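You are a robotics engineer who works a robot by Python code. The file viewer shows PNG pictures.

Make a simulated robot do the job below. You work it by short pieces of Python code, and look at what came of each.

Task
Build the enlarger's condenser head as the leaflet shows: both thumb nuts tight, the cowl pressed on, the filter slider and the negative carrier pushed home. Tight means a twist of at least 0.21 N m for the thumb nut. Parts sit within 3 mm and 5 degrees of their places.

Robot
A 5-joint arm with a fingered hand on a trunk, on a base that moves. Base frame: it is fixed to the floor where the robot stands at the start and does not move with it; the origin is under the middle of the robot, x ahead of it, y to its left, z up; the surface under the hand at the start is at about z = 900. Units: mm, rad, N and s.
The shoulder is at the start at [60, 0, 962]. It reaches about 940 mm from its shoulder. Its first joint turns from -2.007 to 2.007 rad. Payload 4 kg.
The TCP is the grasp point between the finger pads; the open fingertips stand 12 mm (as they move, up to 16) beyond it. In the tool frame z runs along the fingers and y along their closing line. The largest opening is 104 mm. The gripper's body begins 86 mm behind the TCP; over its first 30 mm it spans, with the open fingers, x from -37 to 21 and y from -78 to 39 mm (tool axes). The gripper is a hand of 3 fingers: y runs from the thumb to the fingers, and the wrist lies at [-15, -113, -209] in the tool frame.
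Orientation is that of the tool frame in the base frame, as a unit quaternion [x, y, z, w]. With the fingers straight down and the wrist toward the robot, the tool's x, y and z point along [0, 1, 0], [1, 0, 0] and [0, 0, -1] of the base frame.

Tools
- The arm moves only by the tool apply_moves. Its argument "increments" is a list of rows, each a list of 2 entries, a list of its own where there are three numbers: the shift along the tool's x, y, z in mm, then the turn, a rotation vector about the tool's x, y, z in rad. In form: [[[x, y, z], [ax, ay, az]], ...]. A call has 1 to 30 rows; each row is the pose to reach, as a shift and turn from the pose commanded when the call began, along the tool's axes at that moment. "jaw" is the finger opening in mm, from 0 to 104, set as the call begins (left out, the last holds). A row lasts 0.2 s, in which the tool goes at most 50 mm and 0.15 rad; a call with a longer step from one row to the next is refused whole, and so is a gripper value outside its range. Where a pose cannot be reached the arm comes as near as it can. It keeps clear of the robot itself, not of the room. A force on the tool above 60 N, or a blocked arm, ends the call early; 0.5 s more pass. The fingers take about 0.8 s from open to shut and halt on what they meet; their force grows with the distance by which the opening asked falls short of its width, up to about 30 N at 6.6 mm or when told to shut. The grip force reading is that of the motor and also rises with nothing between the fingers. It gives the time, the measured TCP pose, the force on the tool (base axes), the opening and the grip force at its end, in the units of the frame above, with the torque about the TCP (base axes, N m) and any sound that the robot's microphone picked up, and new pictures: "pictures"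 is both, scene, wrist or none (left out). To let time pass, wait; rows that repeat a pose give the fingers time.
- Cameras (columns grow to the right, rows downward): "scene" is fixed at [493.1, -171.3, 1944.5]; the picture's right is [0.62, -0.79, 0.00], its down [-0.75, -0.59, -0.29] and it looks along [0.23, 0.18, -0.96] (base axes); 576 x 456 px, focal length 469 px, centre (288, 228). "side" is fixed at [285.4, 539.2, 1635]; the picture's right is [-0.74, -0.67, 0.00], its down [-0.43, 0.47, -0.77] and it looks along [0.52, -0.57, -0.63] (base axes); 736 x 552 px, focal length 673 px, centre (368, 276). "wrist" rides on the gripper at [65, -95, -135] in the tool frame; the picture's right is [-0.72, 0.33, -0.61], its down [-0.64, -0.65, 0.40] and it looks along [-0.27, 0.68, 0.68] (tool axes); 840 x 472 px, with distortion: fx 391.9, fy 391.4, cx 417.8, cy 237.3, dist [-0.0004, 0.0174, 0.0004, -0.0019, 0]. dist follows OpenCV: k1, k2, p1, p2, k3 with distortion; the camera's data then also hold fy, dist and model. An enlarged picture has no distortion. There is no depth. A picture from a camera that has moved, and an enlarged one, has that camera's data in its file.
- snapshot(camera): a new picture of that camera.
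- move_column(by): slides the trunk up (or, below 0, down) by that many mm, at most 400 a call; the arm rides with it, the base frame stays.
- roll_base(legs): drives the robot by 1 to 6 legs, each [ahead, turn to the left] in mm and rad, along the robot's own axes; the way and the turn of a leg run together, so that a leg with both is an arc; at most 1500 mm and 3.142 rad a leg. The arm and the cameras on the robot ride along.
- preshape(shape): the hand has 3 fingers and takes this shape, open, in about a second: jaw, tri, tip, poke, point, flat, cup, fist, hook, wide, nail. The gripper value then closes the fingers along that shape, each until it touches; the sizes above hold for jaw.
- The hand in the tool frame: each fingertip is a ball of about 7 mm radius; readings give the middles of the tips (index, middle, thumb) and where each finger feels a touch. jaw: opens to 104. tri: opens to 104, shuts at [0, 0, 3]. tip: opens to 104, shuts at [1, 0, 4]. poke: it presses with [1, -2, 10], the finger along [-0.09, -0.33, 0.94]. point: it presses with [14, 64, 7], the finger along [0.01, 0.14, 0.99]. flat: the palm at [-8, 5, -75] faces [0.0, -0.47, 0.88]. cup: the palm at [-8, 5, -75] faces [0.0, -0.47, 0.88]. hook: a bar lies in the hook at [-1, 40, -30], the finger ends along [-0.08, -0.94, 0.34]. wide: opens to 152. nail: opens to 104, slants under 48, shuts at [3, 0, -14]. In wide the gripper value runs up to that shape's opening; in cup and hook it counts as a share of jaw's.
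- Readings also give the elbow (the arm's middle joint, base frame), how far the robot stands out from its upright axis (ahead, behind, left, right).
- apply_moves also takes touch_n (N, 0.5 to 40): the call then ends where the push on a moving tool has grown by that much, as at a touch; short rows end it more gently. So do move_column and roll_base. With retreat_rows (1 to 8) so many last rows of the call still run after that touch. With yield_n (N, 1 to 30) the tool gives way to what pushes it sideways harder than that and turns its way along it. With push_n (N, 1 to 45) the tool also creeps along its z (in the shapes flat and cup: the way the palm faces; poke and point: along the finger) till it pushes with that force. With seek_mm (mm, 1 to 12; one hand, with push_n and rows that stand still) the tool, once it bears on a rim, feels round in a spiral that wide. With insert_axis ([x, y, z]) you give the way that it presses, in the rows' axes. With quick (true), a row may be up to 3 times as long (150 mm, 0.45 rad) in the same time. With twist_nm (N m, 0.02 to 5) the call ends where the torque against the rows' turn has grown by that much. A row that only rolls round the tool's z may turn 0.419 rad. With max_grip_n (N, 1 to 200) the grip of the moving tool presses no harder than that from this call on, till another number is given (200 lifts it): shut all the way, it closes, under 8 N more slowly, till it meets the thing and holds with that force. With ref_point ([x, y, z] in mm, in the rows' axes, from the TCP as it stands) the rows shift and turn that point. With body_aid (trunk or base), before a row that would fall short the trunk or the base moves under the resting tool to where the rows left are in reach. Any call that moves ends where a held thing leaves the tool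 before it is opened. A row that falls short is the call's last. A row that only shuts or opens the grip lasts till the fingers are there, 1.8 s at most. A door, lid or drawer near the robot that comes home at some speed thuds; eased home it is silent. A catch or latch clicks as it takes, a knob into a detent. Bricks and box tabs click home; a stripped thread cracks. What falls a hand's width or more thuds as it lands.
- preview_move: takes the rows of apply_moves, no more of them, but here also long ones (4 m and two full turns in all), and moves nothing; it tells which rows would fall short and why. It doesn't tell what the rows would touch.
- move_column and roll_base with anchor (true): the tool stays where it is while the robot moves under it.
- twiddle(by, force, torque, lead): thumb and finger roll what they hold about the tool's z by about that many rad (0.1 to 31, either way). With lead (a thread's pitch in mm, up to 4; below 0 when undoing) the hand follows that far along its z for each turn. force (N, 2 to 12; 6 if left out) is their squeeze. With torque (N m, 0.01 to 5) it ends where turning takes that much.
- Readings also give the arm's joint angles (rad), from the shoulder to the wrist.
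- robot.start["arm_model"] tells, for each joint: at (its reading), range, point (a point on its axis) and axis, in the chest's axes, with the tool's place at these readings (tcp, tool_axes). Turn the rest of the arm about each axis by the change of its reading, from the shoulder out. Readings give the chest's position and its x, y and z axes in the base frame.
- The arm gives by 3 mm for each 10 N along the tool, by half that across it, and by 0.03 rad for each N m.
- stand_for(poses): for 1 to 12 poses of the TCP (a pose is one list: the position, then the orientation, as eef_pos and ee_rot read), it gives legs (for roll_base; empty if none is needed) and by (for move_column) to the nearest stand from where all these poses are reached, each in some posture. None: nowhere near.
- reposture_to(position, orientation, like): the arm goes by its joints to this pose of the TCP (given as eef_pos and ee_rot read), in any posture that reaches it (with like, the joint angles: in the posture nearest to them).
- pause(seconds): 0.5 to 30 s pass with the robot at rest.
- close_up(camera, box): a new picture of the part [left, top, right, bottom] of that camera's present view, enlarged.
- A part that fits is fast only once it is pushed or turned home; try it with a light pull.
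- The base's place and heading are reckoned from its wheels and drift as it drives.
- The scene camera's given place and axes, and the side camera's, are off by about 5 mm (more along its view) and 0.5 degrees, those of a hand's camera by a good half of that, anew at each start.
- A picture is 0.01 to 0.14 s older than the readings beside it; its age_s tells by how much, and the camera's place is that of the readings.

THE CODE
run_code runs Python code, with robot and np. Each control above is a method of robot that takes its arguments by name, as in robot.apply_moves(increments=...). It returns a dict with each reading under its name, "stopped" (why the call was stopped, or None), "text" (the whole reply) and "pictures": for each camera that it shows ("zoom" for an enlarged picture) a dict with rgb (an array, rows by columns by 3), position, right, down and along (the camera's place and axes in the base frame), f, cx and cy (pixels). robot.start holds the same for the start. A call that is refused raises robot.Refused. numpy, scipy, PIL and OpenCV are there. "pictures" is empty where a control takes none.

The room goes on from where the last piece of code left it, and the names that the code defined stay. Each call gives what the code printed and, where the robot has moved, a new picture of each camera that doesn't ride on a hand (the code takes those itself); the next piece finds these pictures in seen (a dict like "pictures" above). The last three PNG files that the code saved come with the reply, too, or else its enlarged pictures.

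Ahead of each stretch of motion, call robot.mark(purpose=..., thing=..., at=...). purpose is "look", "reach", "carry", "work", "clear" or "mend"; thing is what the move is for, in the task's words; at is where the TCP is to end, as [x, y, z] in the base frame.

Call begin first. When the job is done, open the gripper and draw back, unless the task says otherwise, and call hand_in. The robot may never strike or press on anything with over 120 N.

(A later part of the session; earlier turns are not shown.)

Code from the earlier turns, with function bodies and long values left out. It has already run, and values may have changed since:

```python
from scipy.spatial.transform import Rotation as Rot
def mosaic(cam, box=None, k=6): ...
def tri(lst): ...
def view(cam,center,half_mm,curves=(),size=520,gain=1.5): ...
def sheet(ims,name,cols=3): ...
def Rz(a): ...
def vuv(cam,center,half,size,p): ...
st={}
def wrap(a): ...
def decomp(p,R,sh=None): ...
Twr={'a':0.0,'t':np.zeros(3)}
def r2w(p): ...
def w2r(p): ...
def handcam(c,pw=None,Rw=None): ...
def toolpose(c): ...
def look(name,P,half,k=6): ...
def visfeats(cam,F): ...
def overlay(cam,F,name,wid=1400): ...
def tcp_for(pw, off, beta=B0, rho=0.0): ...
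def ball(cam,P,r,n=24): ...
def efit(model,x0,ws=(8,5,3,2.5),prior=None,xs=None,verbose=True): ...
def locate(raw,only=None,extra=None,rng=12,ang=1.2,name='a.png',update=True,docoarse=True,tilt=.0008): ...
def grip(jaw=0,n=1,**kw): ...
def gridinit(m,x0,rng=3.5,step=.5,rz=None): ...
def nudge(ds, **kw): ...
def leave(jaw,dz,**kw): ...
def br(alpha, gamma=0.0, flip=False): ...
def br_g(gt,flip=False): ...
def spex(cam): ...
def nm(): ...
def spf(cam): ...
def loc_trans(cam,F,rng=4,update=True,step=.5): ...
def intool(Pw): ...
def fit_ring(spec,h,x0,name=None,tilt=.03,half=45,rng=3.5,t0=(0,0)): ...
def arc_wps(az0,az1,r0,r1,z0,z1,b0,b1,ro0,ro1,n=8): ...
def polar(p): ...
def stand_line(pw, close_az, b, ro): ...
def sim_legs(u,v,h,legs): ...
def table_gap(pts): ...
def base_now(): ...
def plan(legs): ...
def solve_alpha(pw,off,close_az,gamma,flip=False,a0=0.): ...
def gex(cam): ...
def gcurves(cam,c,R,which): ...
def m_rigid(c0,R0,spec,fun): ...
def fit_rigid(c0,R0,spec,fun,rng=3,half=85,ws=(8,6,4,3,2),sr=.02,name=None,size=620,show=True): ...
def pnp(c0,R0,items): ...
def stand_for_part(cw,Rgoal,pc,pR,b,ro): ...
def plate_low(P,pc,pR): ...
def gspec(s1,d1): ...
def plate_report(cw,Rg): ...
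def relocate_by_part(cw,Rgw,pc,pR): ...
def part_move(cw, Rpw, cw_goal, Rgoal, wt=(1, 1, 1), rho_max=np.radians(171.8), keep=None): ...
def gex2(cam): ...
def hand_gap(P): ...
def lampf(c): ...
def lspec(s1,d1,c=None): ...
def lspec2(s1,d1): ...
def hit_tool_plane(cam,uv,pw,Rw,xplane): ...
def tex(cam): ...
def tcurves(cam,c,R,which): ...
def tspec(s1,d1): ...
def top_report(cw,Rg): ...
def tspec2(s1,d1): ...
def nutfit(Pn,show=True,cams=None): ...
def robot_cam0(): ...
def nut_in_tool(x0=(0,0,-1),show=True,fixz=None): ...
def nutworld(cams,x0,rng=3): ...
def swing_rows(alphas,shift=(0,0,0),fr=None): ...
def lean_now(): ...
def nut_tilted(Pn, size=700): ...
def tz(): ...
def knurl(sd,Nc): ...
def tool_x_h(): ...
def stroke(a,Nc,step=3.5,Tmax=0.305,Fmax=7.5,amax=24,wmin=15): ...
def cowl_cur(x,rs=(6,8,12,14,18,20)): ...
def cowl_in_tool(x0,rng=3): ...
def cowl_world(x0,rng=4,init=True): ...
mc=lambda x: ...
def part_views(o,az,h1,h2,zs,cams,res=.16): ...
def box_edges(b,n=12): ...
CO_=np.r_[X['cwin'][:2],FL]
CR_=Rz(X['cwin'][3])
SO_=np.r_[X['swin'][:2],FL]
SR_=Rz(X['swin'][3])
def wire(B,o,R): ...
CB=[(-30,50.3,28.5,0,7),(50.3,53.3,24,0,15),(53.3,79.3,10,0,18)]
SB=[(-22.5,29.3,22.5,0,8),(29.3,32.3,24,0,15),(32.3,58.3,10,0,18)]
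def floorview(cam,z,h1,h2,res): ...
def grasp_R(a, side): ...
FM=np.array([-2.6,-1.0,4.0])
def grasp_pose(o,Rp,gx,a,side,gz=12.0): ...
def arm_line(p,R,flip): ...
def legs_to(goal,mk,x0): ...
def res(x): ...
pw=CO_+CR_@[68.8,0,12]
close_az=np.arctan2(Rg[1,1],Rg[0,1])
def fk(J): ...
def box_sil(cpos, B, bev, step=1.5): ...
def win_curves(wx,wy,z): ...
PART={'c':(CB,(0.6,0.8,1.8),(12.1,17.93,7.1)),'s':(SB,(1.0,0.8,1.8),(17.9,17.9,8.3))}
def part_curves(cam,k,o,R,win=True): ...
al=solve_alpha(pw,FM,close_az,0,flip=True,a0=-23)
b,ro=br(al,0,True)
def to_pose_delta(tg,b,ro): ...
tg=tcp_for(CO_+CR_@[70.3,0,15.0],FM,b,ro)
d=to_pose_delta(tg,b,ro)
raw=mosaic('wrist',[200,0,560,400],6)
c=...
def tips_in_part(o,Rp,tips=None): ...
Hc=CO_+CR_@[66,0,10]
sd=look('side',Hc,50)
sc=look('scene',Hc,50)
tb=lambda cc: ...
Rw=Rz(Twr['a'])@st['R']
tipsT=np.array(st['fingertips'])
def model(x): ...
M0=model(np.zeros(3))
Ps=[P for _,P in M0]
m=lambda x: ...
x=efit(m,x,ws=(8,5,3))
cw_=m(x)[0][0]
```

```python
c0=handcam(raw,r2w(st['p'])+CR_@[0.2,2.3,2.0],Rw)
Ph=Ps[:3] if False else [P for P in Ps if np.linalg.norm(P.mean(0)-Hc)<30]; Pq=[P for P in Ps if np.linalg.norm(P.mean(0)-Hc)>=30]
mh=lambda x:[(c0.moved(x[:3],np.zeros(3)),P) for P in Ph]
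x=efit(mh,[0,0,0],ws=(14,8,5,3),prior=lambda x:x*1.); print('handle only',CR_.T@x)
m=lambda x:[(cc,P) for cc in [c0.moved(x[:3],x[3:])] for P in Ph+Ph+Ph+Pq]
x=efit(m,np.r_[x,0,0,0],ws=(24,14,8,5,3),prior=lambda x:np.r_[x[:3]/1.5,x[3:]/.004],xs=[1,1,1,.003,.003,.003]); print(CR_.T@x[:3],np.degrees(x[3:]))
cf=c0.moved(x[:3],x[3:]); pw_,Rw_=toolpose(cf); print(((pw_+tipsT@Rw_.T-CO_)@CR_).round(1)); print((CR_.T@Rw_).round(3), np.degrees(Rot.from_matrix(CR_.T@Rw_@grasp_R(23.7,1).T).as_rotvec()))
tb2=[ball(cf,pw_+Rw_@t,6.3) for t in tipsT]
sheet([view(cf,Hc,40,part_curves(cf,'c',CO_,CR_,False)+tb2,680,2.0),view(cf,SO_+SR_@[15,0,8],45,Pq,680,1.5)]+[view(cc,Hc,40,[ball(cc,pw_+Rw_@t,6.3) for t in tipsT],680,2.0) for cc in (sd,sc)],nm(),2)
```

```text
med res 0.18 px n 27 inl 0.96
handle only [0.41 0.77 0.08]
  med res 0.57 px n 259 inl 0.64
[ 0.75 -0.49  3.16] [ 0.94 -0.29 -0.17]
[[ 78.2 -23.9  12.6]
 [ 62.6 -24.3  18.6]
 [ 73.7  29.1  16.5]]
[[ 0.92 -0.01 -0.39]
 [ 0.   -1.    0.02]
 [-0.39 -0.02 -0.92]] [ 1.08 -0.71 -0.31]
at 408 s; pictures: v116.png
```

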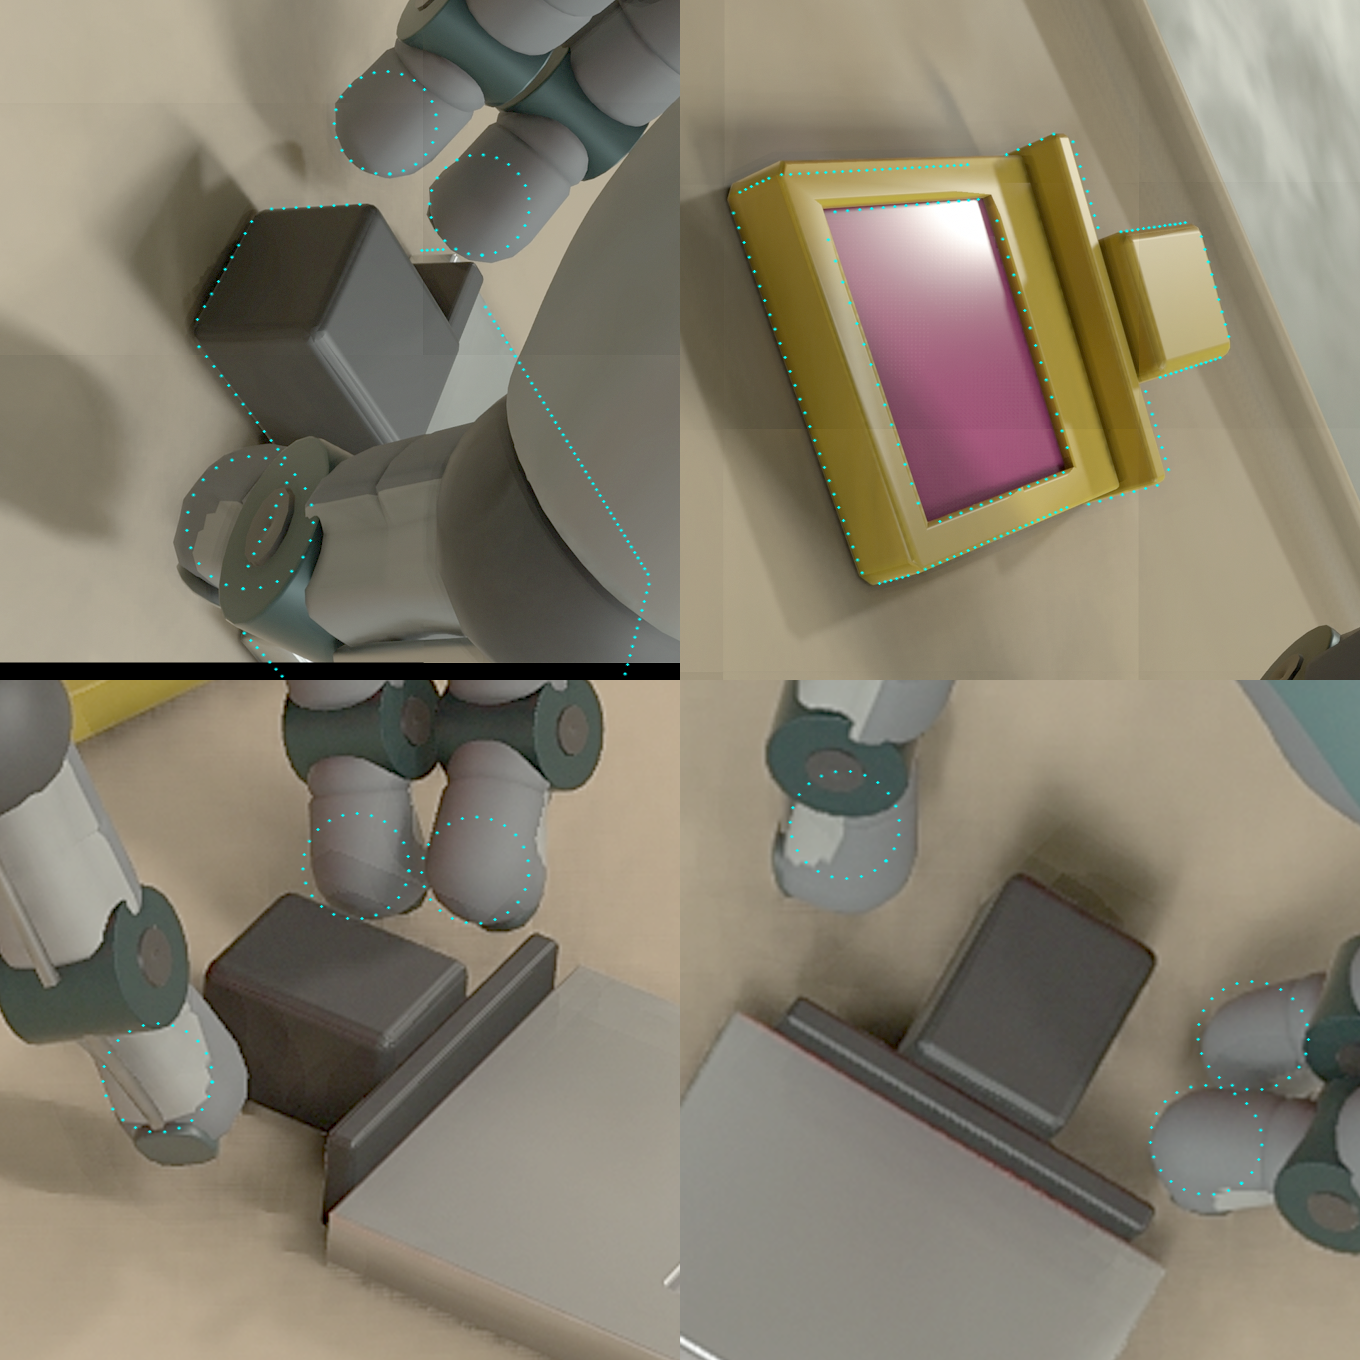

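```python
d=CR_@[-0.4,-1.6,-3.3]
nudge([d*[1,1,.5],d],touch_n=2.5)
sd=look('side',Hc,50); sc=look('scene',Hc,50); raw=mosaic('wrist',[280,200,480,400],6)
want=[CO_+CR_@t for t in ([76.6,-26.5,8.9],[61.1,-26.5,14.9],[71.5,26.5,11.5])]
pw0=r2w(st['p']); cw_=handcam(raw,pw0+CR_@[0.4,2.5,2.0],Rz(Twr['a'])@st['R'])
mh=lambda x:[(cw_.moved(x[:3],np.zeros(3)),P) for P in Ph]
x=efit(mh,[0,0,0],ws=(14,8,5,3),prior=lambda x:x*1.); cf=mh(x)[0][0]; pw_,Rw_=toolpose(cf); print(((pw_+tipsT@Rw_.T-CO_)@CR_).round(1))
sheet([view(cc,Hc,40,[ball(cc,q,6.3) for q in want]+(Ph if cc is cf else []),680,2.0) for cc in (cf,sd,sc)],nm(),2)
```

```text
t 408.3 p [ 868.6 -218.3  922.6] az/beta/rho/off [ 70.62 -42.6  143.98  -0.14] F [0.4, 0.8, -0.1] T [0.02, -0.03, 0.0] w 37.9 g 0.1 stopped None
    fingertips: [[6.0, 25.7, 3.8], [-10.7, 26.1, 4.3], [0.5, -27.3, 2.9]]
    joints allow a turn about the tool's z of: [0.0, 0.0]
  med res 0.13 px n 26 inl 1.00
[[ 77.4 -25.9  10.9]
 [ 61.8 -26.2  17. ]
 [ 72.8  27.1  14.1]]
at 408 s; pictures: scene, side, v117.png
```

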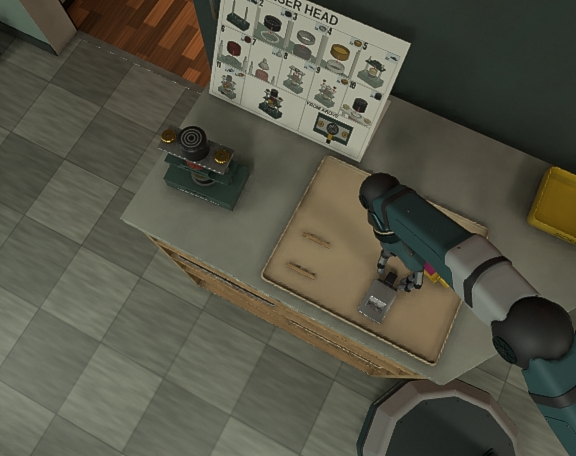

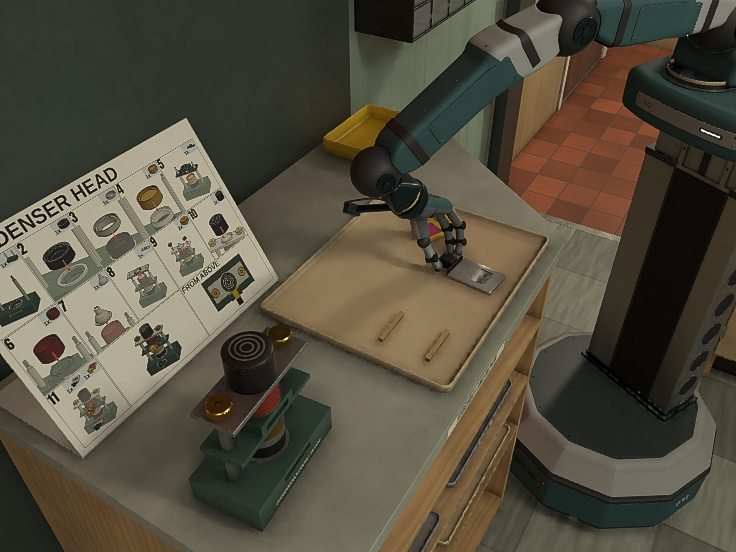

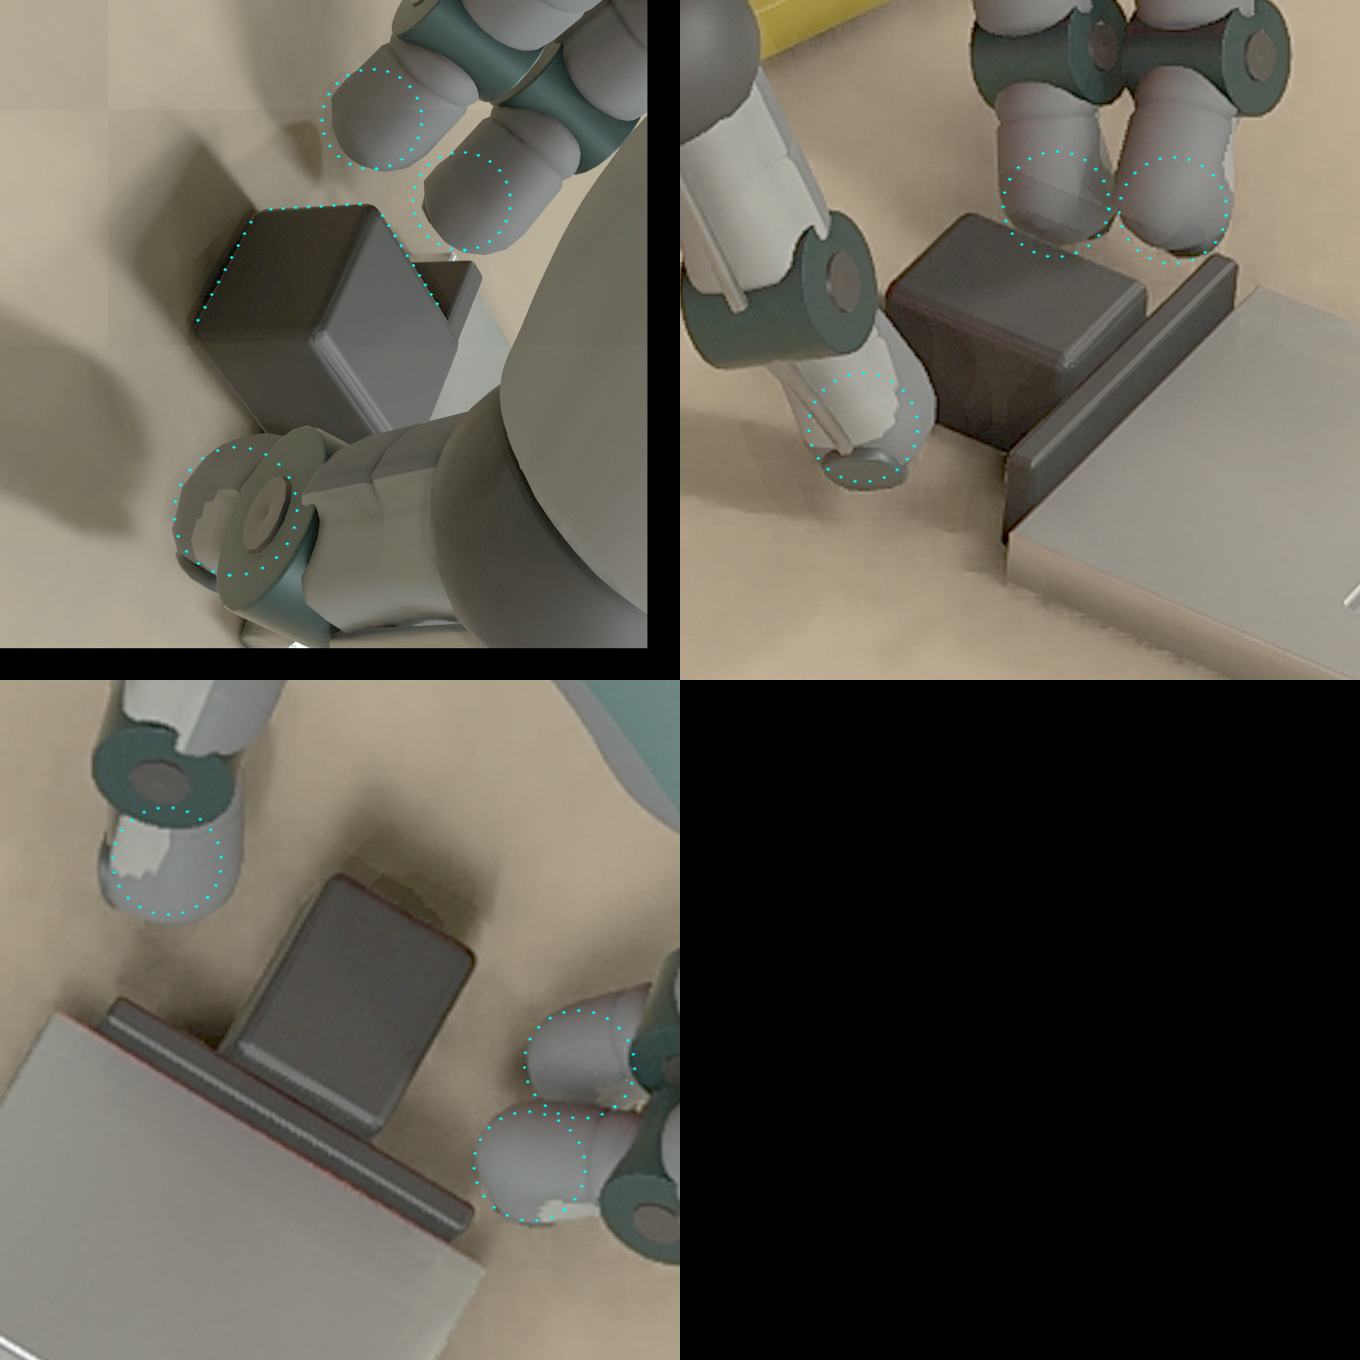

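```python
d=CR_@[-0.5,-0.3,-2.0]
nudge([d,d],touch_n=2.5)
def check_tips():
    global sd,sc,raw,cf,pw_,Rw_
    sd=look('side',Hc,50); sc=look('scene',Hc,50); raw=mosaic('wrist',[280,200,480,400],6)
    cw_=handcam(raw,r2w(st['p'])+CR_@[0.4,2.5,2.0],Rz(Twr['a'])@st['R'])
    mh=lambda x:[(cw_.moved(x[:3],np.zeros(3)),P) for P in Ph]
    x=efit(mh,[0,0,0],ws=(14,8,5,3),prior=lambda x:x*1.); cf=mh(x)[0][0]; pw_,Rw_=toolpose(cf); print(((pw_+np.array(st['fingertips'])@Rw_.T-CO_)@CR_).round(1))
    sheet([view(cc,Hc,40,[ball(cc,q,6.3) for q in want]+(Ph if cc is cf else []),680,2.0) for cc in (cf,sd)],nm(),2)
check_tips()
```

```text
t 409.3 p [ 867.7 -217.7  921.6] az/beta/rho/off [ 70.69 -42.64 143.96  -0.02] F [0.0, -0.6, 0.3] T [-0.01, 0.0, 0.0] w 38.2 g 0.0 stopped stopped in row 2: the force on the tool changed by as much as was asked; the commanded pose now lies on the row's line, as far along as the tool got
    fingertips: [[6.0, 25.7, 3.8], [-10.7, 26.1, 4.3], [0.5, -27.3, 2.9]]
    touch: [[10.7, 27.0, 12.5], -, -]
    joints allow a turn about the tool's z of: [0.0, 0.0]
    stopped in row 2: the force on the tool changed by as much as was asked; the commanded pose now lies on the row's line, as far along as the tool got
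  med res 0.12 px n 26 inl 1.00
[[ 76.4 -25.8   9.4]
 [ 60.9 -26.2  15.6]
 [ 71.9  27.2  12.7]]
at 409 s; pictures: scene, side, v118.png
```

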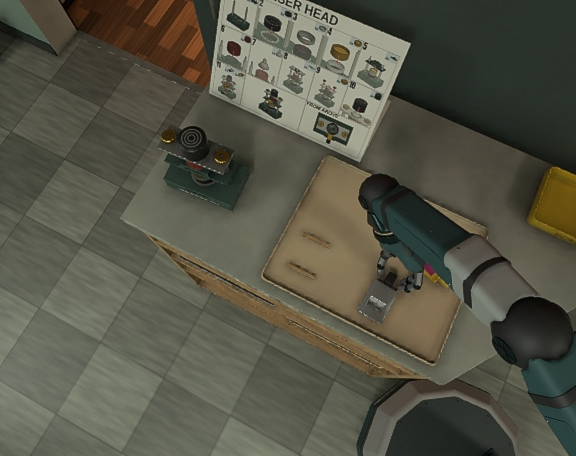

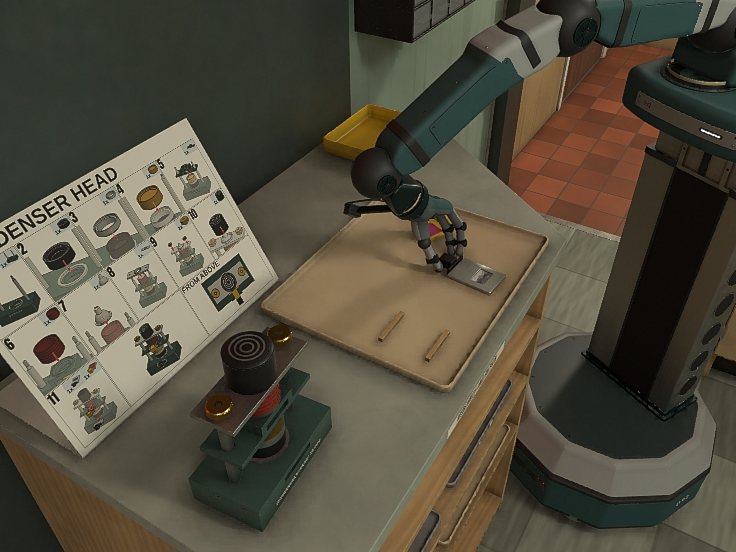

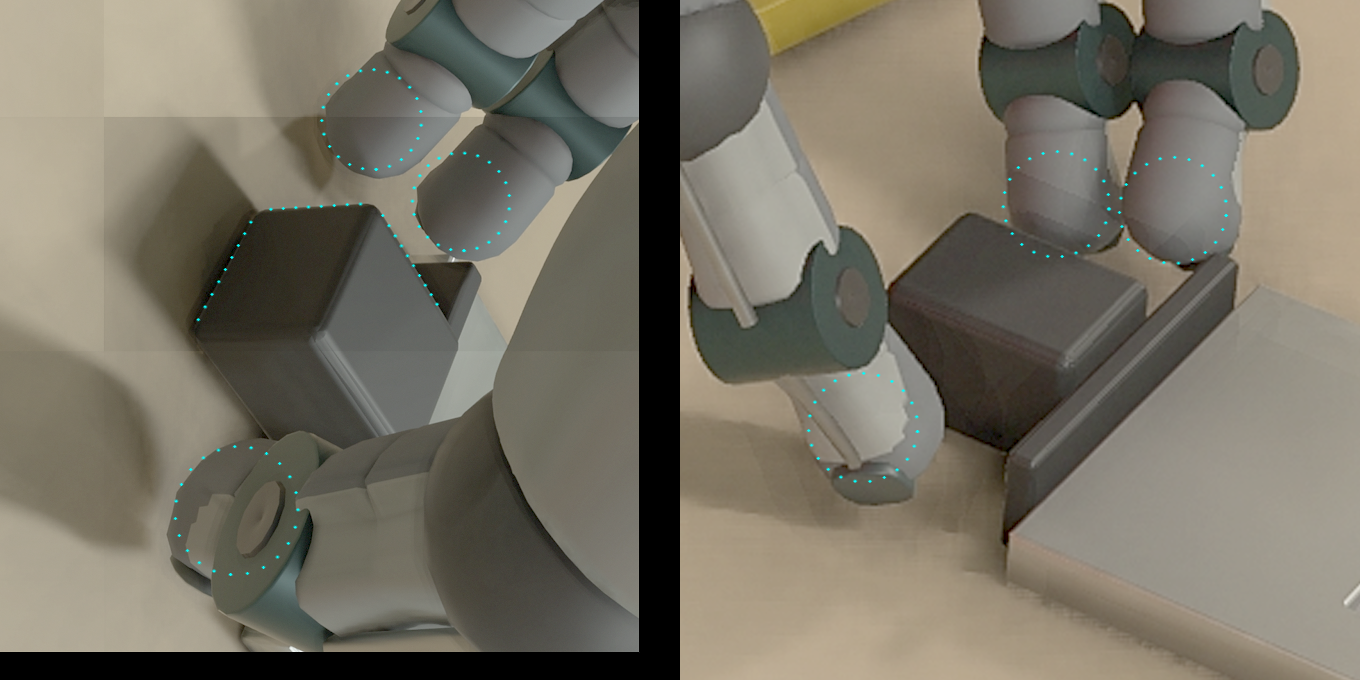

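```python
grip(0,3,max_grip_n=26); check_tips()
```

```text
t 411.2 p [ 867.5 -217.8  922. ] az/beta/rho/off [ 70.76 -42.67 144.1    0.1 ] F [-0.6, 0.1, 1.7] T [-0.07, -0.02, -0.02] w 20.7 g 18.4 stopped None
    mean force: [-0.13, -0.74, 1.13]
    fingertips: [[7.1, 10.0, 3.8], [-11.7, 22.4, 4.4], [0.5, -18.9, 2.3]]
    touch: [[7.3, 5.9, 5.0], [-15.3, 19.6, 10.8], [-0.5, -14.9, 2.3]]
    joints allow a turn about the tool's z of: [0.0, 0.0]
  med res 0.50 px n 16 inl 0.62
[[ 76.9  -9.6  10.4]
 [ 59.3 -21.9  17.3]
 [ 71.6  19.3  14.5]]
at 411 s; pictures: scene, side, v119.png
```

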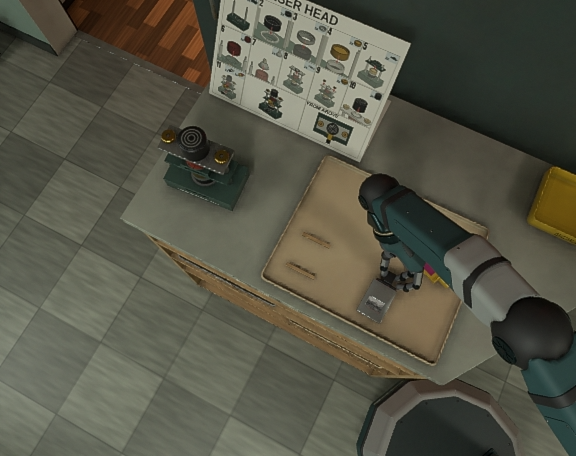

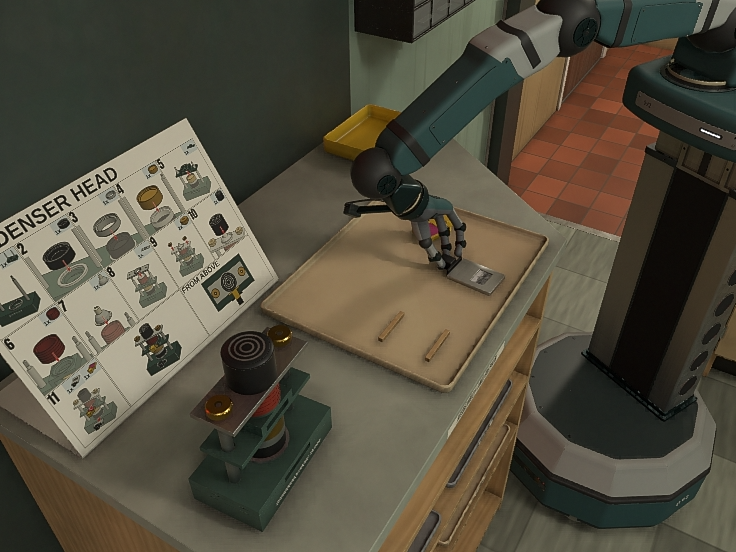

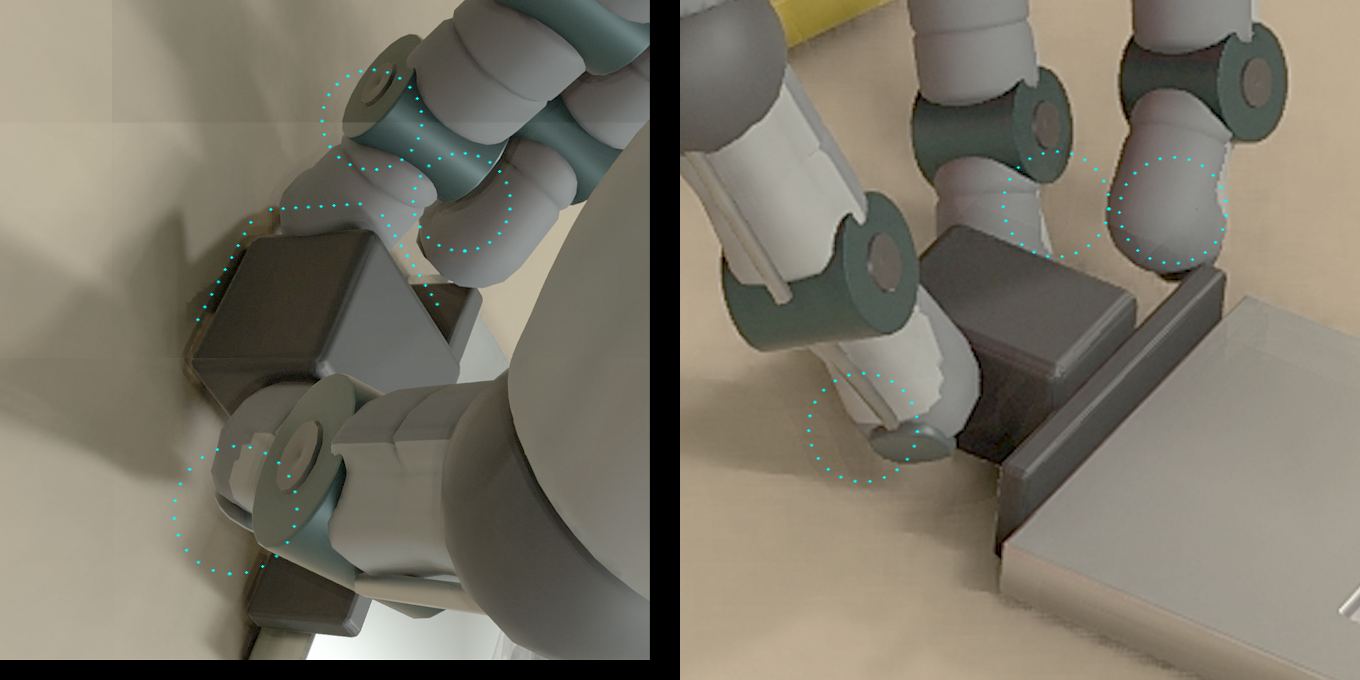

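```python
def fit_part(k,o,R,cams,dof='planar',rng=3,sel=None,ws=(8,5,3,2),name=None,half=60,tilt=.2):
    def pose_(x):
        return (o+x[:3],Rot.from_rotvec(x[3:]).as_matrix()@R)
    for it in range(2):
        Cl=[(cc,(P-o)@R) for cc in cams for P in visfeats(cc,part_curves(cc,k,o,R))]
        if sel: Cl=[(cc,P[kk]) for cc,P in Cl for kk in [sel(cc,P)] if kk.sum()>=5]
        def m(x):
            o1,R1=pose_(x); return [(cc,P@R1.T+o1) for cc,P in Cl]
        x=np.zeros(6)
        if it==0 and rng: x=gridinit(m,list(x),rng)
        x0=x.copy()
        pr=(lambda x:np.r_[x[2]*20,x[3:5]*2000]) if dof=='planar' else (lambda x:np.r_[(x[:3]-x0[:3])*.05,x[3:]/tilt])
        x=efit(m,x,ws=ws if it==0 else ws[-3:],prior=pr,xs=[1,1,1,.02,.02,.02],verbose=it==1); o,R=pose_(x)
    e=Rot.from_matrix(R).as_euler('ZYX',degrees=True); print('part',k,o.round(2),'yaw/pitch/roll',e.round(2))
    ims=[view(cc,o+R@[22,0,6],half,[P for c_,P in m(np.zeros(6)) if c_ is cc],680,2.0) for cc in cams]
    sheet(ims,name or nm(),2); return o,R
sd=look('side',CO_+CR_@[22,0,6],70); sc=look('scene',CO_+CR_@[22,0,6],70)
o_,R_=fit_part('c',CO_,CR_,[sc,sd])
```

```text
med res 0.44 px n 502 inl 0.78
part c [ 727.53 -235.21  911.03] yaw/pitch/roll [ 6.81  0.   -0.03]
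at 411 s; pictures: v120.png
```

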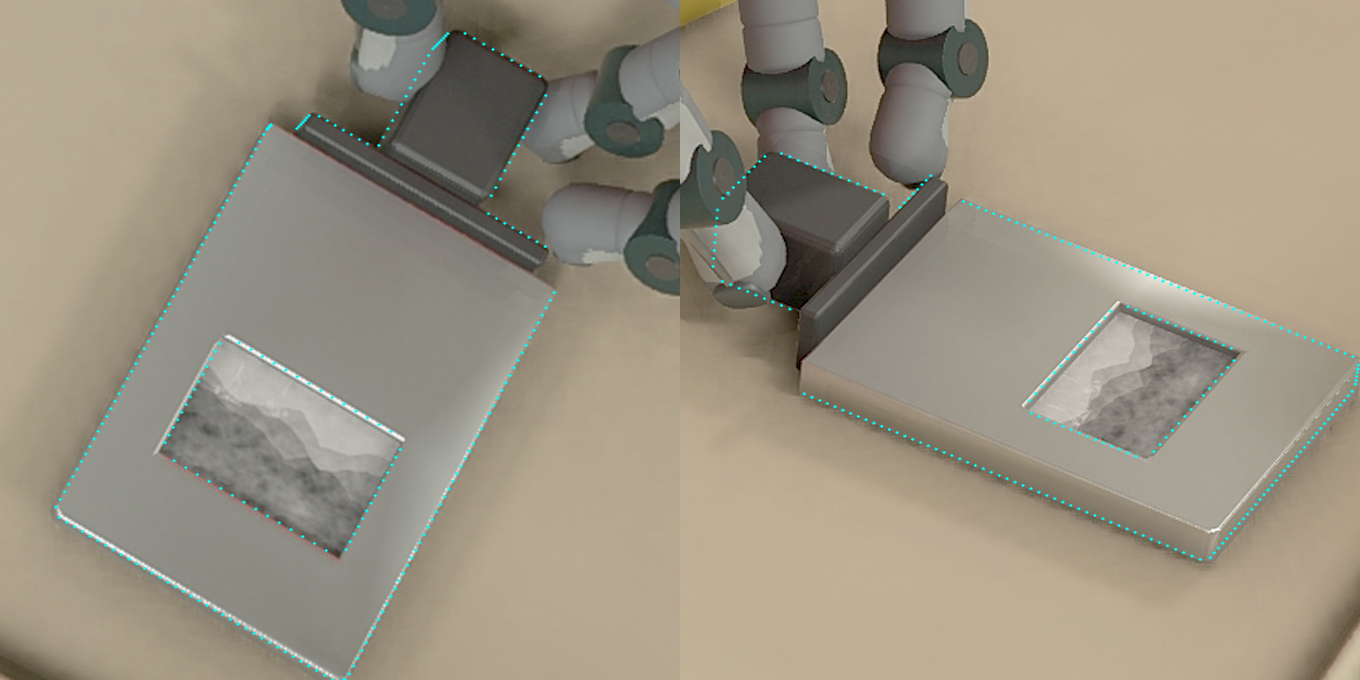

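```python
CO_,CR_=o_.copy(),Rz(np.radians(6.81)); CO_[2]=911.0
robot.mark(purpose='mend',thing='negative carrier',at=(st['p']+[2,1,0]).round(1).tolist())
d=CR_@[2.1,1.2,0.2]
nudge([[0,0,0],[0,0,0],d*.6,d,d,d],jaw=33)
Hc=CO_+CR_@[66,0,10]; Ph=[]
cp=CR_.T@(cf.pos-CO_)
for P in box_sil(cp,[CB[2]],[1.8]):
    k=(P[:,0]>66)&((P[:,1]<6)|(P[:,0]>77))|((P[:,1]<0)&(P[:,0]>60))
    if k.sum()>=5: Ph.append(P[k]@CR_.T+CO_)
want=[CO_+CR_@t for t in ([77.8,-24,9.4],[62.3,-24,15.5],[72.5,24,12.5])]
check_tips(); sheet([view(sc,Hc,35,[ball(sc,q,6.3) for q in want],700,2)],nm(),1)
```

```text
t 413.2 p [ 870.8 -218.2  920.9] az/beta/rho/off [ 70.46 -42.59 143.71  -0.05] F [1.1, -0.1, -0.2] T [0.04, 0.0, 0.02] w 35.0 g 0.1 stopped None
    mean force: [0.4, 0.23, 0.27]
    fingertips: [[6.2, 23.1, 4.5], [-10.6, 23.8, 3.5], [0.2, -25.3, 3.2]]
    joints allow a turn about the tool's z of: [0.0, 0.0]
  med res 0.24 px n 27 inl 0.93
[[ 78.9 -26.    8.5]
 [ 63.9 -26.5  16.2]
 [ 74.8  22.5  12.5]]
at 413 s; pictures: scene, side, v121.png, v122.png
```

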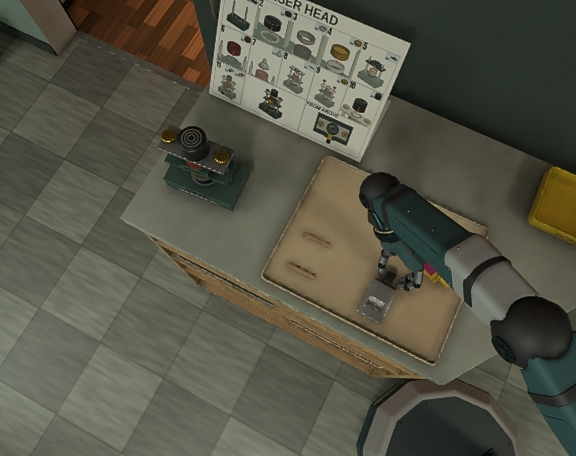

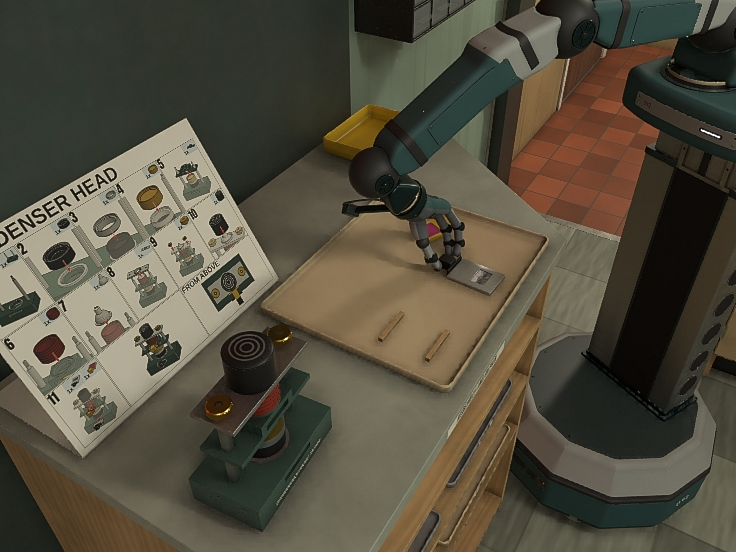

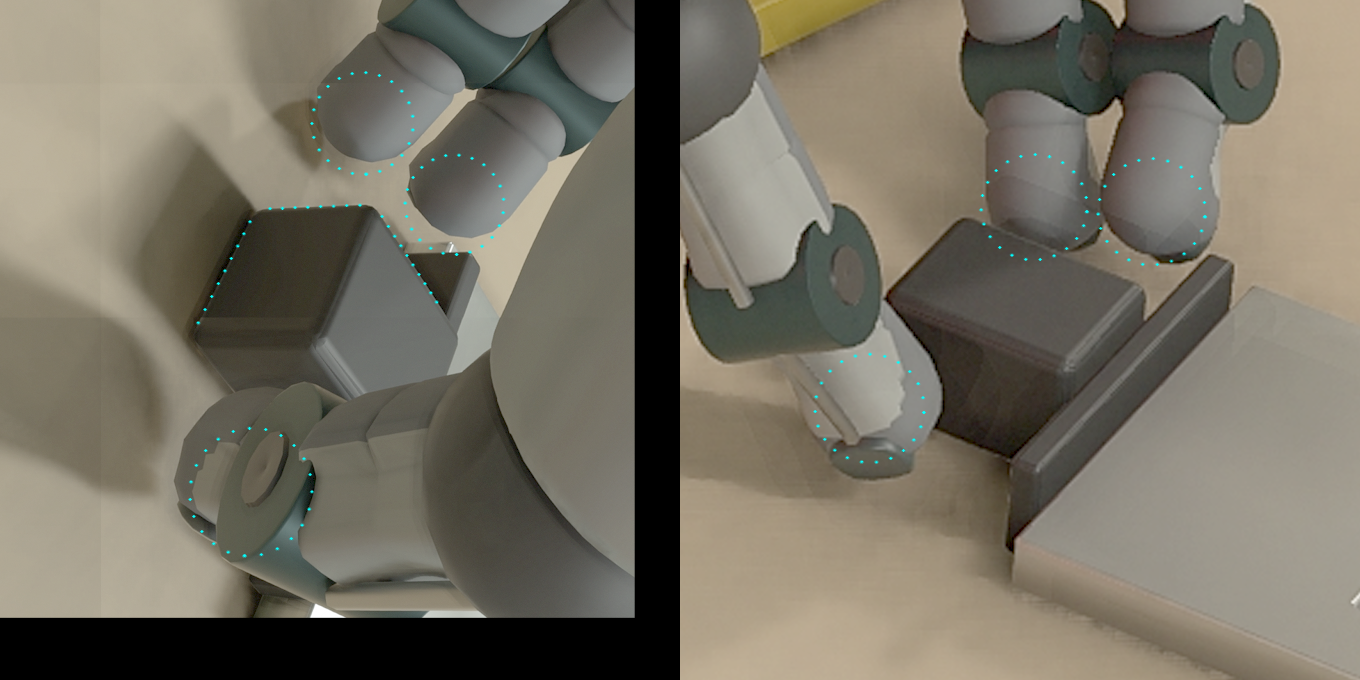

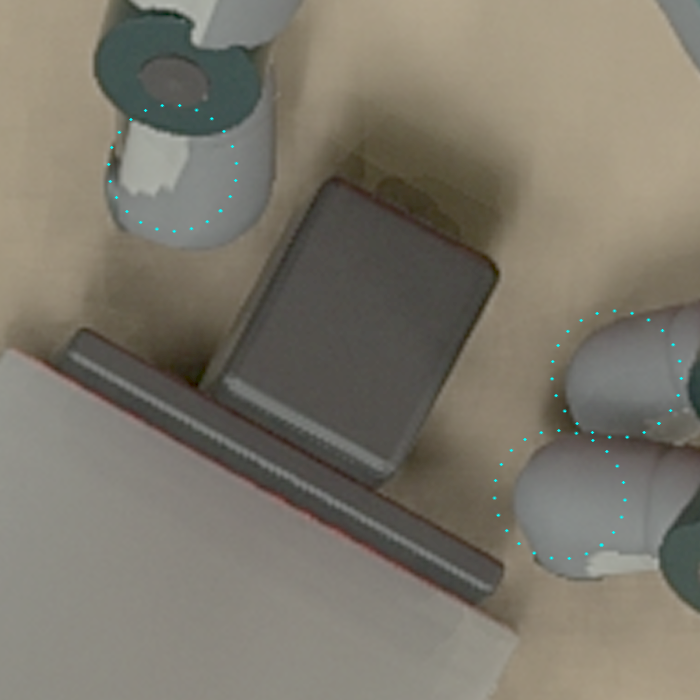

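```python
d=CR_@[-1.0,1.8,0.2]
nudge([d*.5,d,d,d],jaw=26)
want=[CO_+CR_@t for t in ([77.6,-20,9.4],[62.1,-20,15.5],[72.5,20,12.5])]
check_tips(); sheet([view(sc,Hc,35,[ball(sc,q,6.3) for q in want],700,2)],nm(),1)
```

```text
t 414.5 p [ 868.4 -216.4  921.2] az/beta/rho/off [ 70.76 -42.77 144.11   0.05] F [-0.1, 0.2, 0.1] T [0.04, 0.0, 0.02] w 24.6 g 0.0 stopped None
    mean force: [-0.2, 0.0, 0.11]
    fingertips: [[6.4, 20.7, 4.4], [-11.4, 20.1, 4.2], [-1.2, -21.6, 3.3]]
    joints allow a turn about the tool's z of: [0.0, 0.0]
  med res 0.43 px n 11 inl 0.73
[[ 77.1 -21.9   8.8]
 [ 60.9 -21.   16.1]
 [ 71.4  20.5  12.9]]
at 414 s; pictures: scene, side, v123.png, v124.png
```

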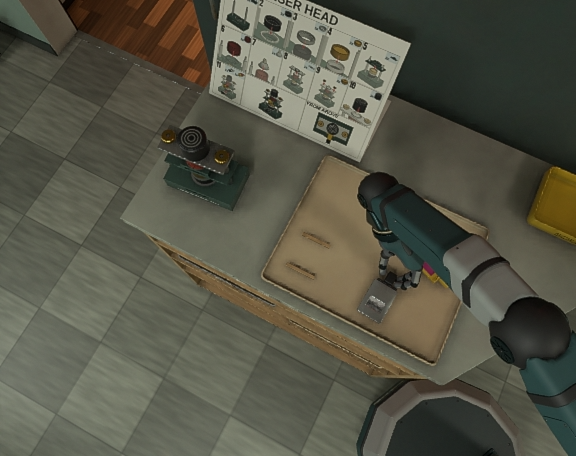

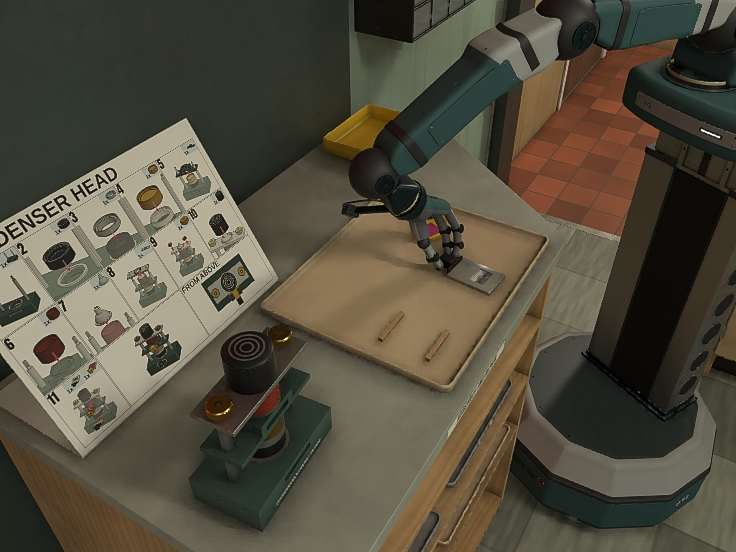

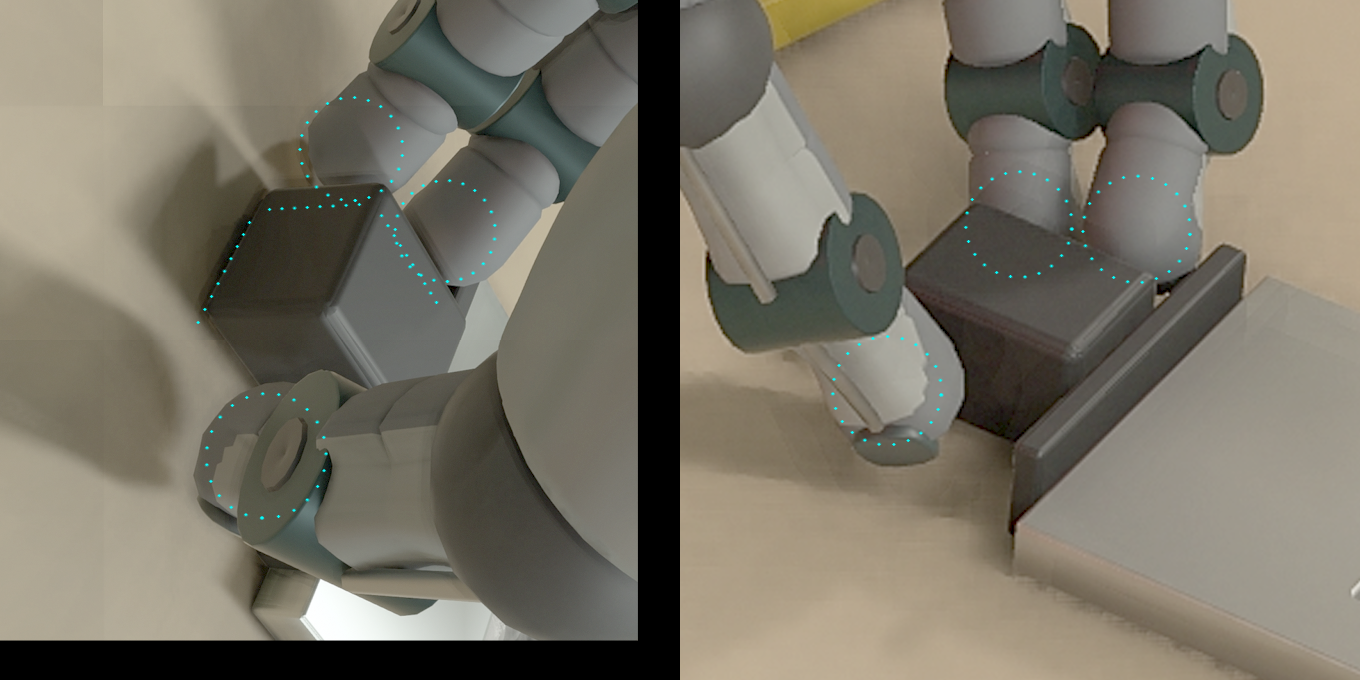

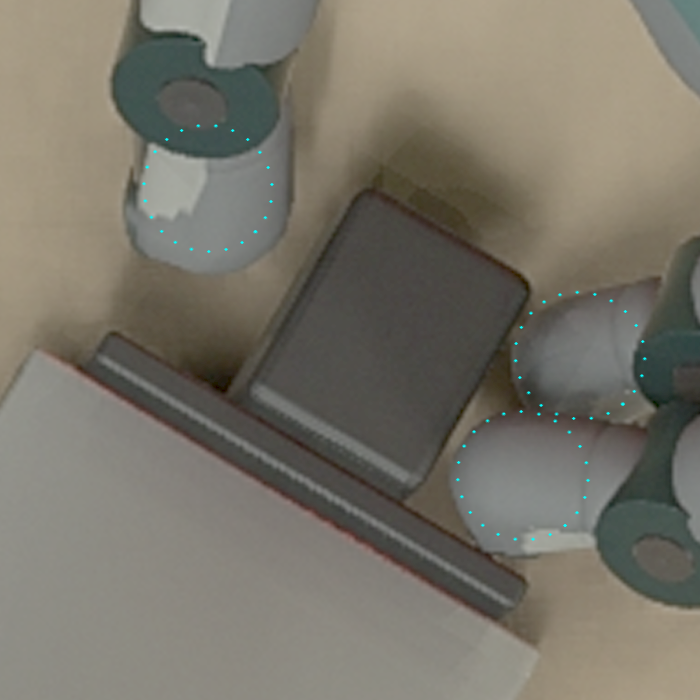

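```python
grip(0,3,max_grip_n=26)
sd=look('side',CO_+CR_@[22,0,6],70); sc=look('scene',CO_+CR_@[22,0,6],70)
o_,R_=fit_part('c',CO_,CR_,[sc,sd],dof='free')
raw=mosaic('wrist',[280,200,480,420],6); cw_=handcam(raw,r2w(st['p'])+CR_@[0.4,2.5,2.0],Rz(Twr['a'])@st['R'])
sheet([view(cc,o_+R_@[66,0,10],35,[],680,2.0) for cc in (cw_,sd)],nm(),2)
```

```text
t 416.2 p [ 868.3 -216.   921. ] az/beta/rho/off [ 70.71 -42.77 144.08   0.02] F [-0.1, -0.3, -0.5] T [0.01, -0.01, 0.0] w 11.2 g 18.3 stopped None
    mean force: [-0.18, -0.27, 0.53]
    fingertips: [[9.5, 2.6, -0.2], [-12.3, 17.5, 5.7], [-1.0, -9.1, 0.9]]
    touch: [[7.4, 1.7, 4.3], [-10.9, 14.1, 5.7], [-1.6, -4.5, 2.2]]
    joints allow a turn about the tool's z of: [0.0, 0.0]
  med res 0.60 px n 302 inl 0.68
part c [ 726.84 -233.28  908.04] yaw/pitch/roll [ 6.85 -0.13  0.09]
at 416 s; pictures: scene, side, v125.png, v126.png
```

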